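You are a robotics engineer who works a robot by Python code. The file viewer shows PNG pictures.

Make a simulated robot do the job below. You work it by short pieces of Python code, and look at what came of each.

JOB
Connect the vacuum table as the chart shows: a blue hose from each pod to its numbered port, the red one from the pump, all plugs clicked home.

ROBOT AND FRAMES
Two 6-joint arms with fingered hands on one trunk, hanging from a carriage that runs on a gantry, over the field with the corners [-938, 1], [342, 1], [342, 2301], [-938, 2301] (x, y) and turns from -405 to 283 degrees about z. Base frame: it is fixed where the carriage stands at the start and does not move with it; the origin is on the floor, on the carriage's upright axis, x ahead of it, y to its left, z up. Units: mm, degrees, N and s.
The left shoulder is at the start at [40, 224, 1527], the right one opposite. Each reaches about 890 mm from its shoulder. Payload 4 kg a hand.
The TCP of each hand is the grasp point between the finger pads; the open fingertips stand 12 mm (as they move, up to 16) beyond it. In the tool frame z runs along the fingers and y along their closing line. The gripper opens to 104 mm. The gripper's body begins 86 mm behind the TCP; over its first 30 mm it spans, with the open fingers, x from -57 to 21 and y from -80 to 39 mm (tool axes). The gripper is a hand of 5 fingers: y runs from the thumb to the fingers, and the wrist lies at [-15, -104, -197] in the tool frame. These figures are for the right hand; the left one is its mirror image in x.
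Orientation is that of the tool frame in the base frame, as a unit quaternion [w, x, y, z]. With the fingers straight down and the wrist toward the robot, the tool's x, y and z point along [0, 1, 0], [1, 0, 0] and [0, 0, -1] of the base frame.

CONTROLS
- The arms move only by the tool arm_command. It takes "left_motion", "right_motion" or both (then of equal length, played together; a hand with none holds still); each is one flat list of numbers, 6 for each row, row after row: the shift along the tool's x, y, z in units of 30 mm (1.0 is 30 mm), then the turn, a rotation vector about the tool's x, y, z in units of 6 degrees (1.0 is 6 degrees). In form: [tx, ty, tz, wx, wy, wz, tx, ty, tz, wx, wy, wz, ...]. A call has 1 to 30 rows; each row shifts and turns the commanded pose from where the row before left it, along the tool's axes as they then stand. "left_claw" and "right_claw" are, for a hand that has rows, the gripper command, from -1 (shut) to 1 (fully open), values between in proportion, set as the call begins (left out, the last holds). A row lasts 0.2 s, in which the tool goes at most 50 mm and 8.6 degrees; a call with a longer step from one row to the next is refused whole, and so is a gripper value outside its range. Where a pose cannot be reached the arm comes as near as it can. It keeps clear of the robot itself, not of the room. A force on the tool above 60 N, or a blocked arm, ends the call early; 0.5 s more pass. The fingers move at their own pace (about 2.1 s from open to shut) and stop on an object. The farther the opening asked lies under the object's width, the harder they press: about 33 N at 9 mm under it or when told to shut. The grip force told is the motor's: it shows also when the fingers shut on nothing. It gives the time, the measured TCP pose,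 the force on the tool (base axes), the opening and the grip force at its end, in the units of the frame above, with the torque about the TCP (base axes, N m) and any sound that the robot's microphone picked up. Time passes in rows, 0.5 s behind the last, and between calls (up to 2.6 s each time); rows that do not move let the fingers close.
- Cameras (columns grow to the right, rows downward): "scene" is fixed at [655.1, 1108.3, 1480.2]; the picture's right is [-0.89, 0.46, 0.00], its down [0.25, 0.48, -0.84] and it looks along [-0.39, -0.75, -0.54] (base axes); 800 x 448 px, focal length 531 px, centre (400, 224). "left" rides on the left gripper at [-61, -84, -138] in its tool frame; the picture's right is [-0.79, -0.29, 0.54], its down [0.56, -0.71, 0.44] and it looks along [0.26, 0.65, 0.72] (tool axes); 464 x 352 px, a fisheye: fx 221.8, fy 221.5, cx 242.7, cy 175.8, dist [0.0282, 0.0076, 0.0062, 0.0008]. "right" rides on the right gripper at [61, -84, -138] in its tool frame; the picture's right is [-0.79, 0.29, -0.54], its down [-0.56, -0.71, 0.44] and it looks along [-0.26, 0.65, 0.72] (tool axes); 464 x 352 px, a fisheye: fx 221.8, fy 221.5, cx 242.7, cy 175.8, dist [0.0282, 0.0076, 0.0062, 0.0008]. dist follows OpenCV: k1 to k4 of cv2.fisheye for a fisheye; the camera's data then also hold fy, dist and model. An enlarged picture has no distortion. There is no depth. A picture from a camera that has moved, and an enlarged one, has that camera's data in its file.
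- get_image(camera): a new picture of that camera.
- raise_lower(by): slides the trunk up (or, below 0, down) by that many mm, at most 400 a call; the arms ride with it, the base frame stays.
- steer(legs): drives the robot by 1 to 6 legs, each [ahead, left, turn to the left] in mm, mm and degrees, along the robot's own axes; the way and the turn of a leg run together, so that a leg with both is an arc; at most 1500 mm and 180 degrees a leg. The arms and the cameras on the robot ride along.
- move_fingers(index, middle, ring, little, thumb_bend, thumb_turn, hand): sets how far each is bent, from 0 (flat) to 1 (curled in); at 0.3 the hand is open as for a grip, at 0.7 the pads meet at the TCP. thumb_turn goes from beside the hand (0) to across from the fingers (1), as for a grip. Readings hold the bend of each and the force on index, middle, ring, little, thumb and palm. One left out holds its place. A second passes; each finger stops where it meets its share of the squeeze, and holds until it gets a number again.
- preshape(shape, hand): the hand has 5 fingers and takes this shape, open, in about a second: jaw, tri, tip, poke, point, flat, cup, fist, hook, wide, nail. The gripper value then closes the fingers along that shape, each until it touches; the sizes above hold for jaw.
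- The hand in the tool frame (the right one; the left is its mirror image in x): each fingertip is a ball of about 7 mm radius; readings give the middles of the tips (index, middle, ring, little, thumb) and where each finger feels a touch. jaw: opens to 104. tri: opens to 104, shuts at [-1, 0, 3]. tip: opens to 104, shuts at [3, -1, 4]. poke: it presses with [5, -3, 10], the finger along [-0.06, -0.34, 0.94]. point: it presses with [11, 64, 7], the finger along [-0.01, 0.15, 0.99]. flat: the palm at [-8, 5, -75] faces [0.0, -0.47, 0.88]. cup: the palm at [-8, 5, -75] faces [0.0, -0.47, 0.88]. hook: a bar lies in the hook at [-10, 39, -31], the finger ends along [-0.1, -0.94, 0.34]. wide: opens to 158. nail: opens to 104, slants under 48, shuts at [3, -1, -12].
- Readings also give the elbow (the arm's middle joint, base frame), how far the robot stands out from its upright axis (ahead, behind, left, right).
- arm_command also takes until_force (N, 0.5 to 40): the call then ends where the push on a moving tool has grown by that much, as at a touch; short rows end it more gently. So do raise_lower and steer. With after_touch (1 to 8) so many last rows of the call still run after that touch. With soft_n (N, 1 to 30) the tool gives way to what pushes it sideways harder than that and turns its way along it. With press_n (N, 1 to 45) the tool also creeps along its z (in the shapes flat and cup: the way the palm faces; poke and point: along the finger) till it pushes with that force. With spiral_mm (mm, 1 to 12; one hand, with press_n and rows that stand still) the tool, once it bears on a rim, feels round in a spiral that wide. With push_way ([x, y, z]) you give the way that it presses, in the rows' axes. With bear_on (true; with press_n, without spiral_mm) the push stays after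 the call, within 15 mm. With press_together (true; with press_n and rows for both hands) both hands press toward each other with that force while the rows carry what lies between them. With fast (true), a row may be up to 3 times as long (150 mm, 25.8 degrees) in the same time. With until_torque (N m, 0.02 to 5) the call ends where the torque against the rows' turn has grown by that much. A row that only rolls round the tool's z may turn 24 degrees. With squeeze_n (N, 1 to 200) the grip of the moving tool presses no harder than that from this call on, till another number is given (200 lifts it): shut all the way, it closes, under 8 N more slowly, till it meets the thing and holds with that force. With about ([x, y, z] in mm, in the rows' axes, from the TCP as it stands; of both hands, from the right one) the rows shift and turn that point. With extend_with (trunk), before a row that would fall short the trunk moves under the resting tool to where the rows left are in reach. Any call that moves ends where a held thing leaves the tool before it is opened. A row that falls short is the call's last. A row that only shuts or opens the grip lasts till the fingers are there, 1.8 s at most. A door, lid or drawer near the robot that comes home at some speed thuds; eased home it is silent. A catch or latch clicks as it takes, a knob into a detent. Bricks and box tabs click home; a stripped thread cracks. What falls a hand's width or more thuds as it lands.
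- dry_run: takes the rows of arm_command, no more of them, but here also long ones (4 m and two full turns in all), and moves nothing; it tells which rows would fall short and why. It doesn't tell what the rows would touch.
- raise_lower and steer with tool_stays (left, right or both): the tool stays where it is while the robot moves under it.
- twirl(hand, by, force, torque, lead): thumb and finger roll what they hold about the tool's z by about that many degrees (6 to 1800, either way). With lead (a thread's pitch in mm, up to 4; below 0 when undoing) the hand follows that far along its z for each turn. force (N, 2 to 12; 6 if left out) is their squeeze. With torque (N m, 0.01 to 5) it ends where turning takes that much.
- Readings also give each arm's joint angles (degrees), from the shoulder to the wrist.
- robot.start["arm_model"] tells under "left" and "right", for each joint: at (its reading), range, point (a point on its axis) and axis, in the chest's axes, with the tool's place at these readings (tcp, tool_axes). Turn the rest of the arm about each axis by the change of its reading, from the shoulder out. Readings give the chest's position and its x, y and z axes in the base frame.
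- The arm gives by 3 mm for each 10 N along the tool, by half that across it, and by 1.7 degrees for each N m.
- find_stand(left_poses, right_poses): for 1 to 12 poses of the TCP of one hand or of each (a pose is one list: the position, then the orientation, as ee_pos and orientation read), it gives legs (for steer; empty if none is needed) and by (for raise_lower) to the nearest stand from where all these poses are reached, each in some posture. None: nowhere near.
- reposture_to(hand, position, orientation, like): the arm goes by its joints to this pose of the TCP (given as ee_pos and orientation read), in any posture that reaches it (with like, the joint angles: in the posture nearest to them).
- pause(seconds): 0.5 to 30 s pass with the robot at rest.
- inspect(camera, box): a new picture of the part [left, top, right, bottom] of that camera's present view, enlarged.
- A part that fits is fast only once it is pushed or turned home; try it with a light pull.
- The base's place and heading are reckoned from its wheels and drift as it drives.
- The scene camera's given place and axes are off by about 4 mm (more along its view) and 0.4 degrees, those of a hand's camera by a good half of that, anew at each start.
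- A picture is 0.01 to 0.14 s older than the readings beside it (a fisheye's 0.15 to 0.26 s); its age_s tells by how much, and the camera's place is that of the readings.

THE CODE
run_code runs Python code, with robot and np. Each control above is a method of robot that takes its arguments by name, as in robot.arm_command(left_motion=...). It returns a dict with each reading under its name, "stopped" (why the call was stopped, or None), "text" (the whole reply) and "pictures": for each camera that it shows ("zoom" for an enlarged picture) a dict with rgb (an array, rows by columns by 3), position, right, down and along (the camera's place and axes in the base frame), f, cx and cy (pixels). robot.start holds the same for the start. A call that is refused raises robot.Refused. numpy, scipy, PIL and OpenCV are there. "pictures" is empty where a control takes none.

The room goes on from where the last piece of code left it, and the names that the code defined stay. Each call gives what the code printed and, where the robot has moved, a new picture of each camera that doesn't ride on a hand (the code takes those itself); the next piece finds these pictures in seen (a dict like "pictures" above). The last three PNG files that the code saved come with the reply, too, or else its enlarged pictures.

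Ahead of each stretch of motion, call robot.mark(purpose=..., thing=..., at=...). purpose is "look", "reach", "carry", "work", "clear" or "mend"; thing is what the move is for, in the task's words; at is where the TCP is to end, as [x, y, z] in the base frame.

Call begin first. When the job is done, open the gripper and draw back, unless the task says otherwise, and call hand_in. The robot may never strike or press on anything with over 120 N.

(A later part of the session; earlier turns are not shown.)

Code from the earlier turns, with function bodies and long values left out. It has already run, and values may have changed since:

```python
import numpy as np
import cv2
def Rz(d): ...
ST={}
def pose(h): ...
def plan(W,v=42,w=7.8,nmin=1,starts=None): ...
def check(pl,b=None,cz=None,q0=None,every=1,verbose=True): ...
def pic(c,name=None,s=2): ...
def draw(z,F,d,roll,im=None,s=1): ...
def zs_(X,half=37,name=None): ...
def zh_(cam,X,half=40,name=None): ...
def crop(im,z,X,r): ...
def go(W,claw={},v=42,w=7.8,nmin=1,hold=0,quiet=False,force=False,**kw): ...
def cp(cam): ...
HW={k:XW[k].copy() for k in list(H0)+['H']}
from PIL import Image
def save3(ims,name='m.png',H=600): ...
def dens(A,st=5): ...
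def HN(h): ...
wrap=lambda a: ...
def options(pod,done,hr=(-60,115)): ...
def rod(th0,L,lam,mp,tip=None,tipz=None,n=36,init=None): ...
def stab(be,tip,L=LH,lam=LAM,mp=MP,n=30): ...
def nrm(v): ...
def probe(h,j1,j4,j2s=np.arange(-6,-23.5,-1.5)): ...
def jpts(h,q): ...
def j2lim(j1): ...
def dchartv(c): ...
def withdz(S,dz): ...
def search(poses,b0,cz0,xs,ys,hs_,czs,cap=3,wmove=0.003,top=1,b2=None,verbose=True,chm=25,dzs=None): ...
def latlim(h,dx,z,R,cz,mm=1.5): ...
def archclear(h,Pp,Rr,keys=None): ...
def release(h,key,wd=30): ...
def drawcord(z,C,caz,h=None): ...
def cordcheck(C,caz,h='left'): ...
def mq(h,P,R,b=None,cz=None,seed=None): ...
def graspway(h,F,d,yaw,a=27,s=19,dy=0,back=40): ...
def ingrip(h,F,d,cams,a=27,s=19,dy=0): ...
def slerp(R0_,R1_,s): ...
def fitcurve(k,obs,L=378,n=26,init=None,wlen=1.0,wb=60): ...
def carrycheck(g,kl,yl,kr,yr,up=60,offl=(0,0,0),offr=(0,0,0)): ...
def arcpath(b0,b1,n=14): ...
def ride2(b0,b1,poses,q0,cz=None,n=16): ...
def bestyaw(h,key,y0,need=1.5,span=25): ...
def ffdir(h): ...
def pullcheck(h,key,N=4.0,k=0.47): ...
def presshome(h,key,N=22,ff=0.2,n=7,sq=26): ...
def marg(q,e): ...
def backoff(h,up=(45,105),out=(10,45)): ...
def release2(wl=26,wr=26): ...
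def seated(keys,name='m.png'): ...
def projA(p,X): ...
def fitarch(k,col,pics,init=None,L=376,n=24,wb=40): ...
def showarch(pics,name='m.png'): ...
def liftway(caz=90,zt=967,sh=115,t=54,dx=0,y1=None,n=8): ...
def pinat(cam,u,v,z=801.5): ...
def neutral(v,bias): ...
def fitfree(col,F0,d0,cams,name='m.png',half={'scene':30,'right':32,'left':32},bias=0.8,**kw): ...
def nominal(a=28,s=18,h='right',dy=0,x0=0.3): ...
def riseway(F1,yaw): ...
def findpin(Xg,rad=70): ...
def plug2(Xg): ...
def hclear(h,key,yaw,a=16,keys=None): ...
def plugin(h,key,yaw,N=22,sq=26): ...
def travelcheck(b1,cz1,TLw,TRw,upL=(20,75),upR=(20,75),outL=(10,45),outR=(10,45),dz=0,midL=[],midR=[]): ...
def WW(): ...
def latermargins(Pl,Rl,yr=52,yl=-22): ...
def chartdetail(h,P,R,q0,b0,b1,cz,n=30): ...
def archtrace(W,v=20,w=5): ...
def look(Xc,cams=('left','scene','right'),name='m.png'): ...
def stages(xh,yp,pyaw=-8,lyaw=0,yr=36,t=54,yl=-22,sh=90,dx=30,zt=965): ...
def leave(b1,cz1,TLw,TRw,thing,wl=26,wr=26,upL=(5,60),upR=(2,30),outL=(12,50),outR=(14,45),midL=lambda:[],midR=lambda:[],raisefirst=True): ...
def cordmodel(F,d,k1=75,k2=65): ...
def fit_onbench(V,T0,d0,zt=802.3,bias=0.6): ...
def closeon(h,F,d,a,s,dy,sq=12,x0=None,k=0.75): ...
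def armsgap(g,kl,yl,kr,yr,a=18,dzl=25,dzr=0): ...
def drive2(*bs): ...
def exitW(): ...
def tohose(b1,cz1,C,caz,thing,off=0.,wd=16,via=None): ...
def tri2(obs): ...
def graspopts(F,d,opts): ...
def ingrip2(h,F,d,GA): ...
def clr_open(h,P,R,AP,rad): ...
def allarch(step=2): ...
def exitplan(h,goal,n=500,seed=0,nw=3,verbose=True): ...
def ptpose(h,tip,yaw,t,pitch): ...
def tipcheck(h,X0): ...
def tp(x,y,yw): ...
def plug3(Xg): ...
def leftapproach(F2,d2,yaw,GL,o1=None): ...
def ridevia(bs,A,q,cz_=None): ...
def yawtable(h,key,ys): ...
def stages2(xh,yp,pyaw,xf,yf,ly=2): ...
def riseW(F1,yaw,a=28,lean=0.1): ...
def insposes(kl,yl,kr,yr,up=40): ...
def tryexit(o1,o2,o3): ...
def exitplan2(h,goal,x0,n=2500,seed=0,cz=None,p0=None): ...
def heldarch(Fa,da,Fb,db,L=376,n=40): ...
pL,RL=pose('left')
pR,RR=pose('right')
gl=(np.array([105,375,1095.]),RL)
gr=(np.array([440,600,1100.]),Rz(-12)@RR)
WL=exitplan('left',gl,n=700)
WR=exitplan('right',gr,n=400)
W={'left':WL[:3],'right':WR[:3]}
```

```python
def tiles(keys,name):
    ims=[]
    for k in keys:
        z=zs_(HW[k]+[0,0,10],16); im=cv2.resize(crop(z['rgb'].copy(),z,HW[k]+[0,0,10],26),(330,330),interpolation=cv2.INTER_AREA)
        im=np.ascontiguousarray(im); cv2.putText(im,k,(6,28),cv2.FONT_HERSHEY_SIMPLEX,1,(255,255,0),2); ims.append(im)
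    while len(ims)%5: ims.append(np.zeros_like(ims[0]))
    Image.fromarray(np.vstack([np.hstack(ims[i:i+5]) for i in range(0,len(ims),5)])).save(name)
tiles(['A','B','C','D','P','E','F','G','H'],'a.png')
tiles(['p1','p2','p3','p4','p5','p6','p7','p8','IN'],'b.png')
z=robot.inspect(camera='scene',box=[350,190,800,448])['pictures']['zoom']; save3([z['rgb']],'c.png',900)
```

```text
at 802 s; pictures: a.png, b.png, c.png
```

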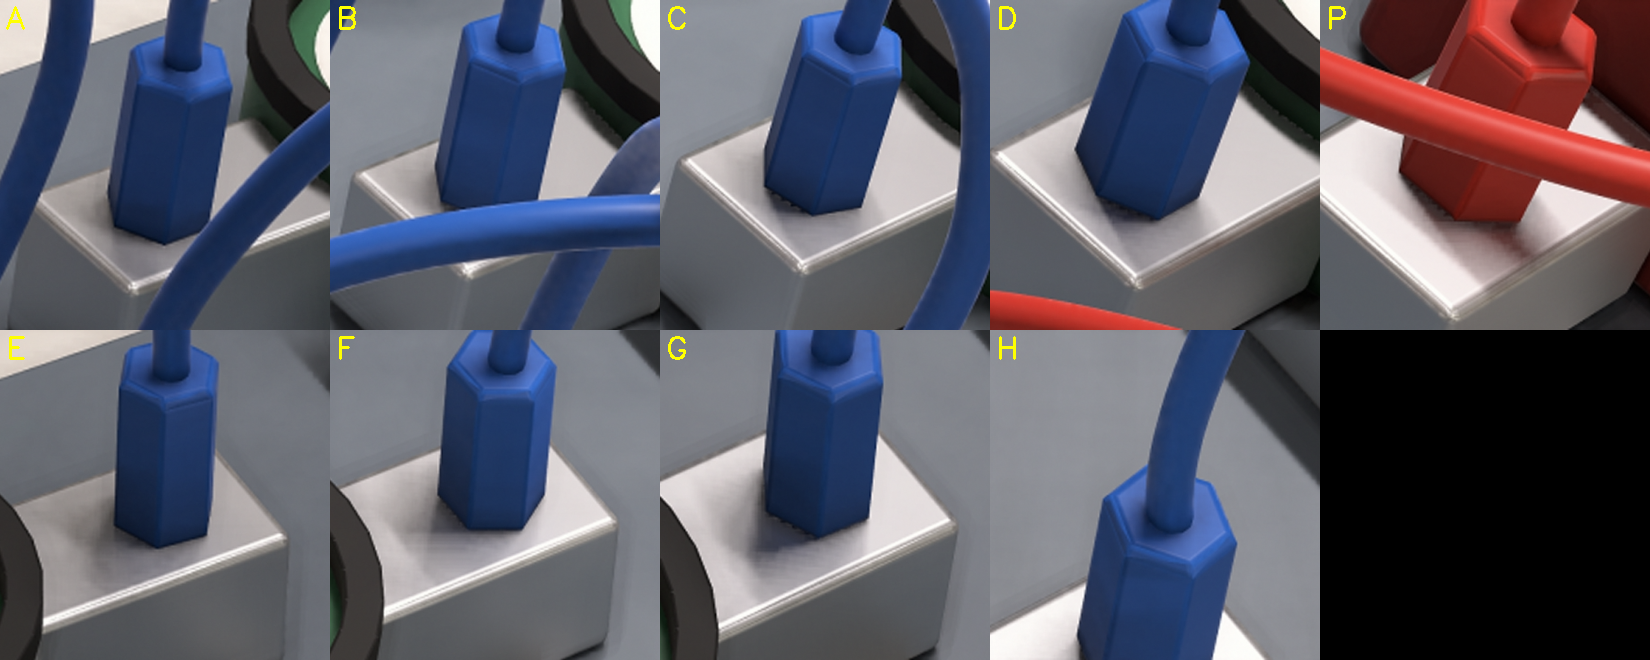

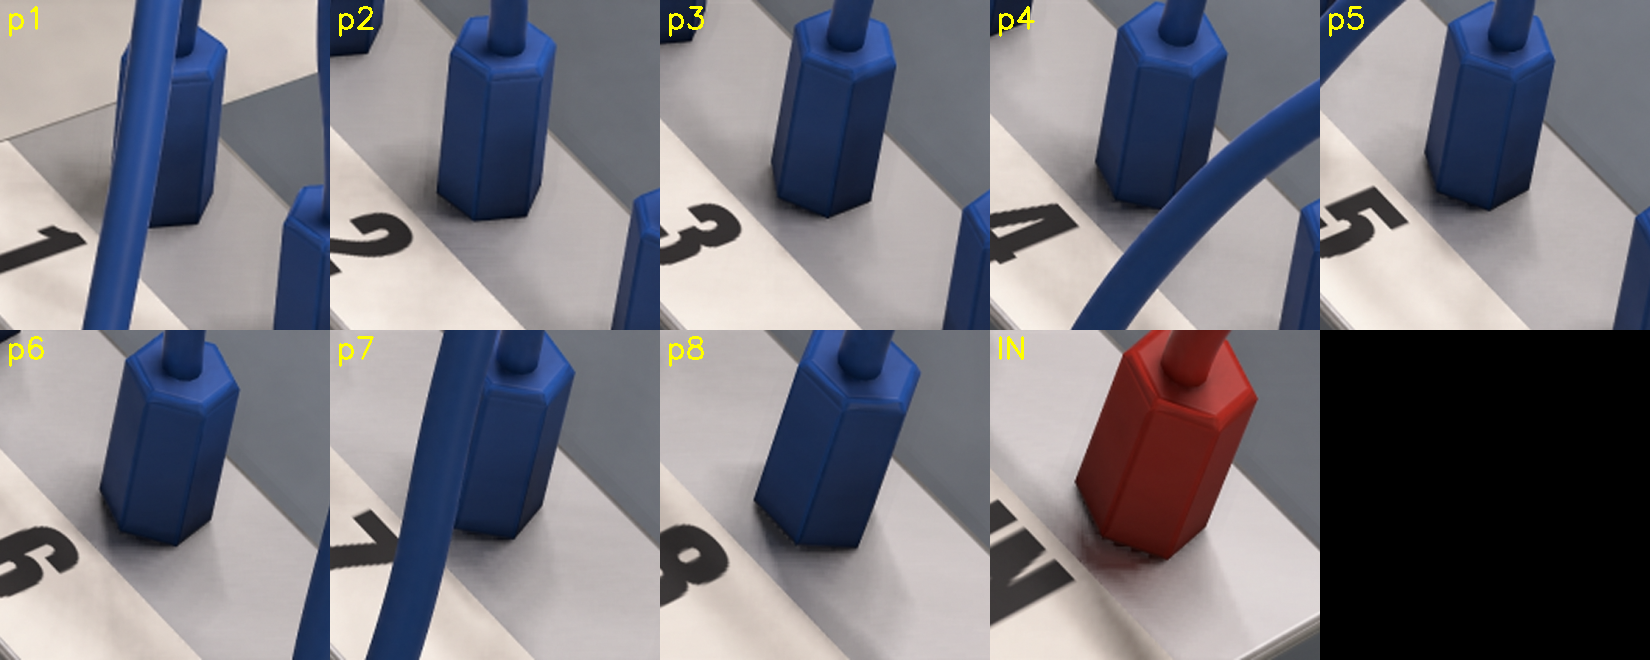

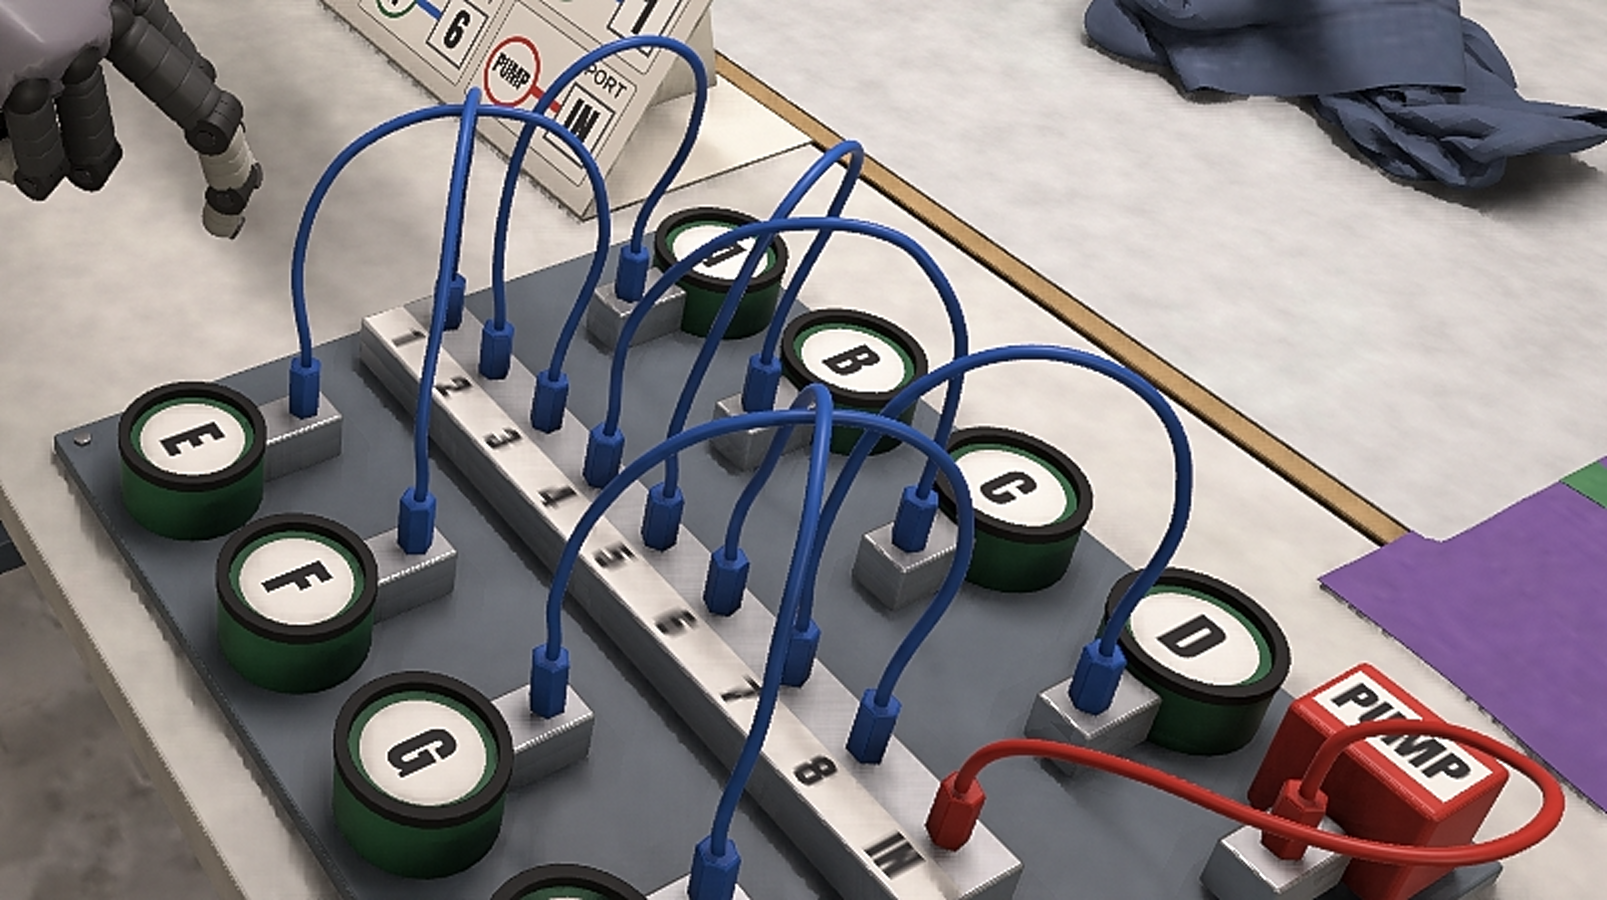

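```python
ims=[]
for c in ('right','left'):
    p=cp(c); uv=projA(p,HW['H'][None]+[0,0,10]); print(c,uv)
    ims.append(p['rgb'])
    try:
        z=zh_(c,HW['H']+[0,0,12],14); ims.append(z['rgb'])
    except Exception as e: print(c,'no zoom',str(e)[:80])
save3(ims,'a.png',460)
s0=robot.start['pictures']['scene']['rgb']; s1=pic('scene')['rgb']
save3([s0,s1],'b.png',520)
z=robot.inspect(camera='scene',box=[370,70,660,250])['pictures']['zoom']; save3([z['rgb']],'c.png',640)
```

```text
right [[235.  185.2]]
left [[248.1 154. ]]
at 802 s; pictures: b.png, c.png
```

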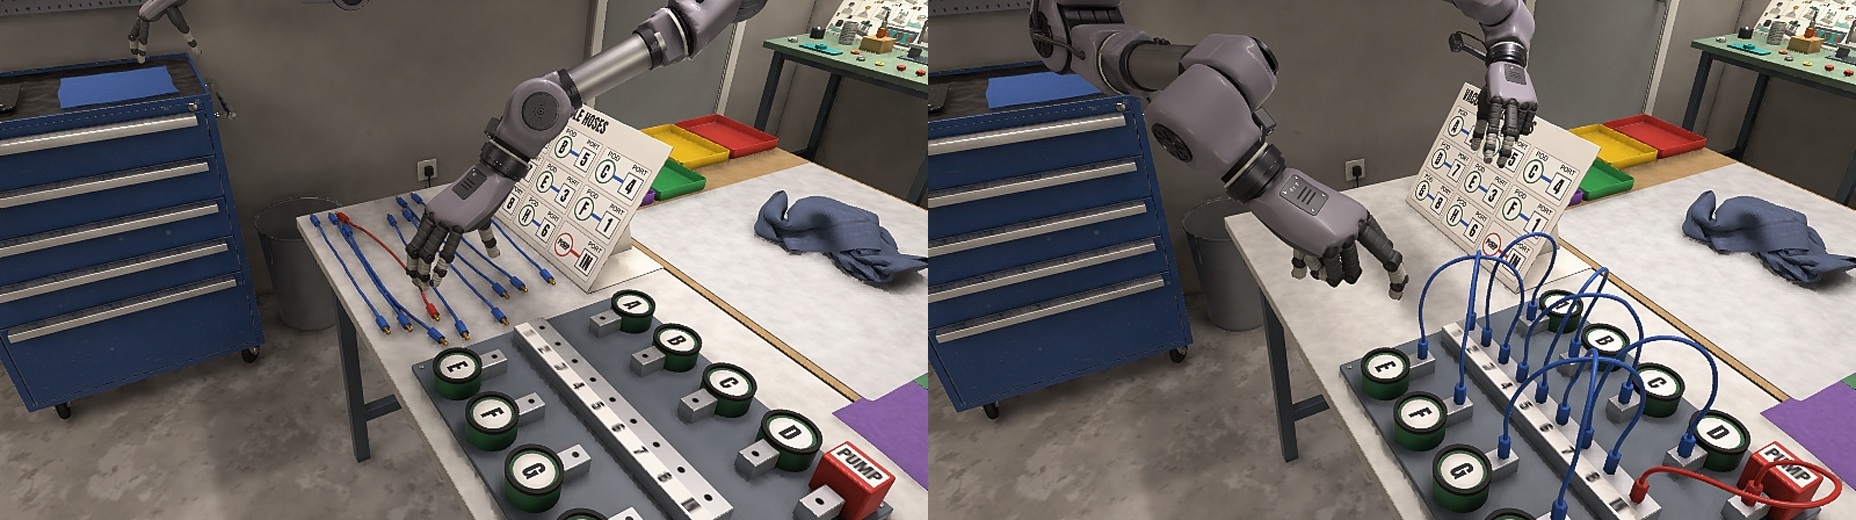

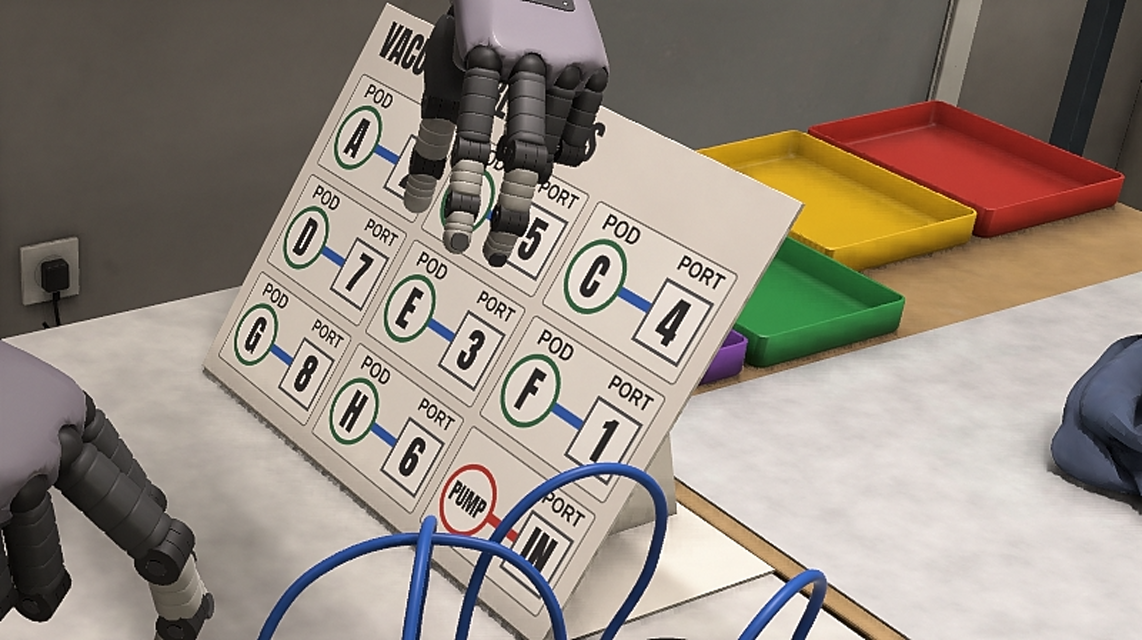

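```python
ims=[]
for c in ('right','left'):
    z=zh_(c,HW['H']+[0,0,12],29); im=z['rgb'].copy(); an=np.radians(np.arange(24)*15)
    ims.append(im)
save3(ims,'h.png',700)
z=zs_(HW['H']+[0,0,14],22); im=draw(z,HW['H'],np.array([0,0,-1.]),0.); save3([im],'h2.png',448)
```

```text
at 802 s; pictures: h.png, h2.png
```

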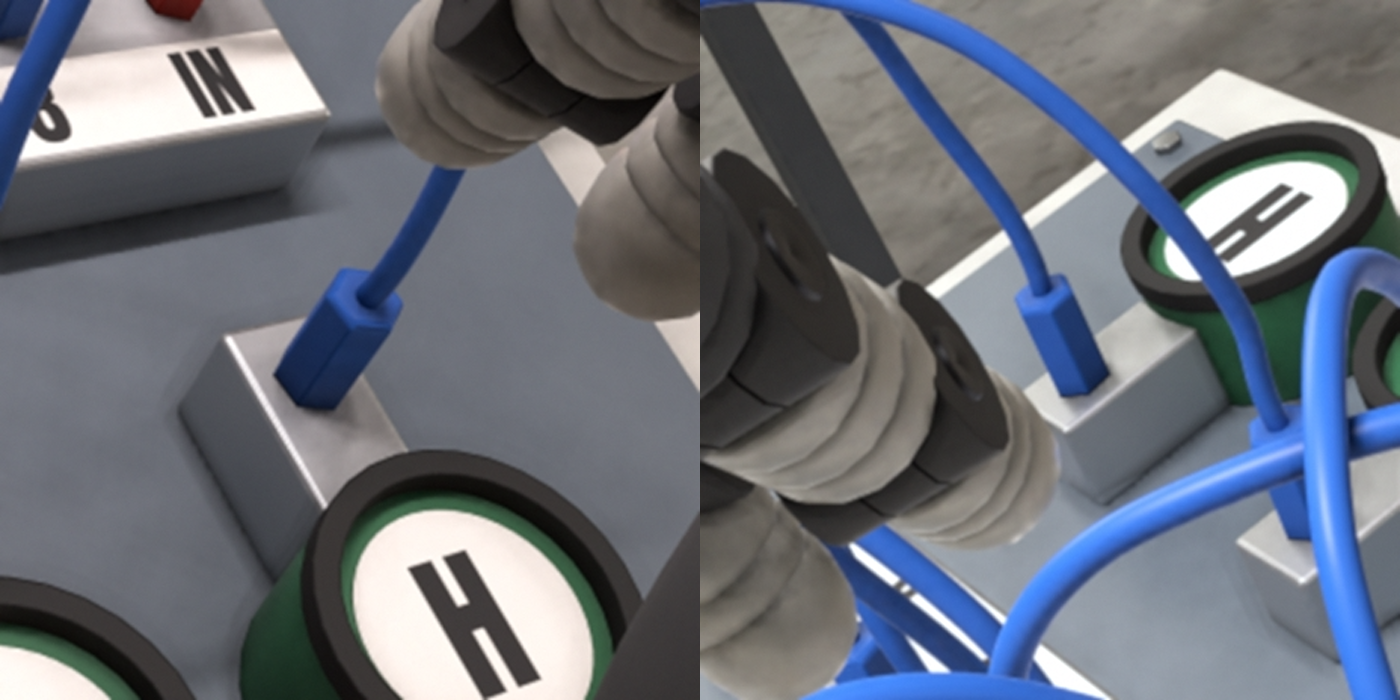

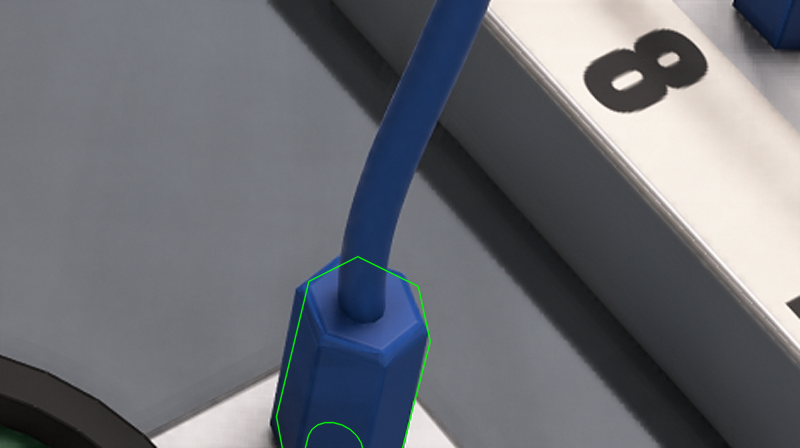

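Request:
hand_in()

```text
Handed in.
```

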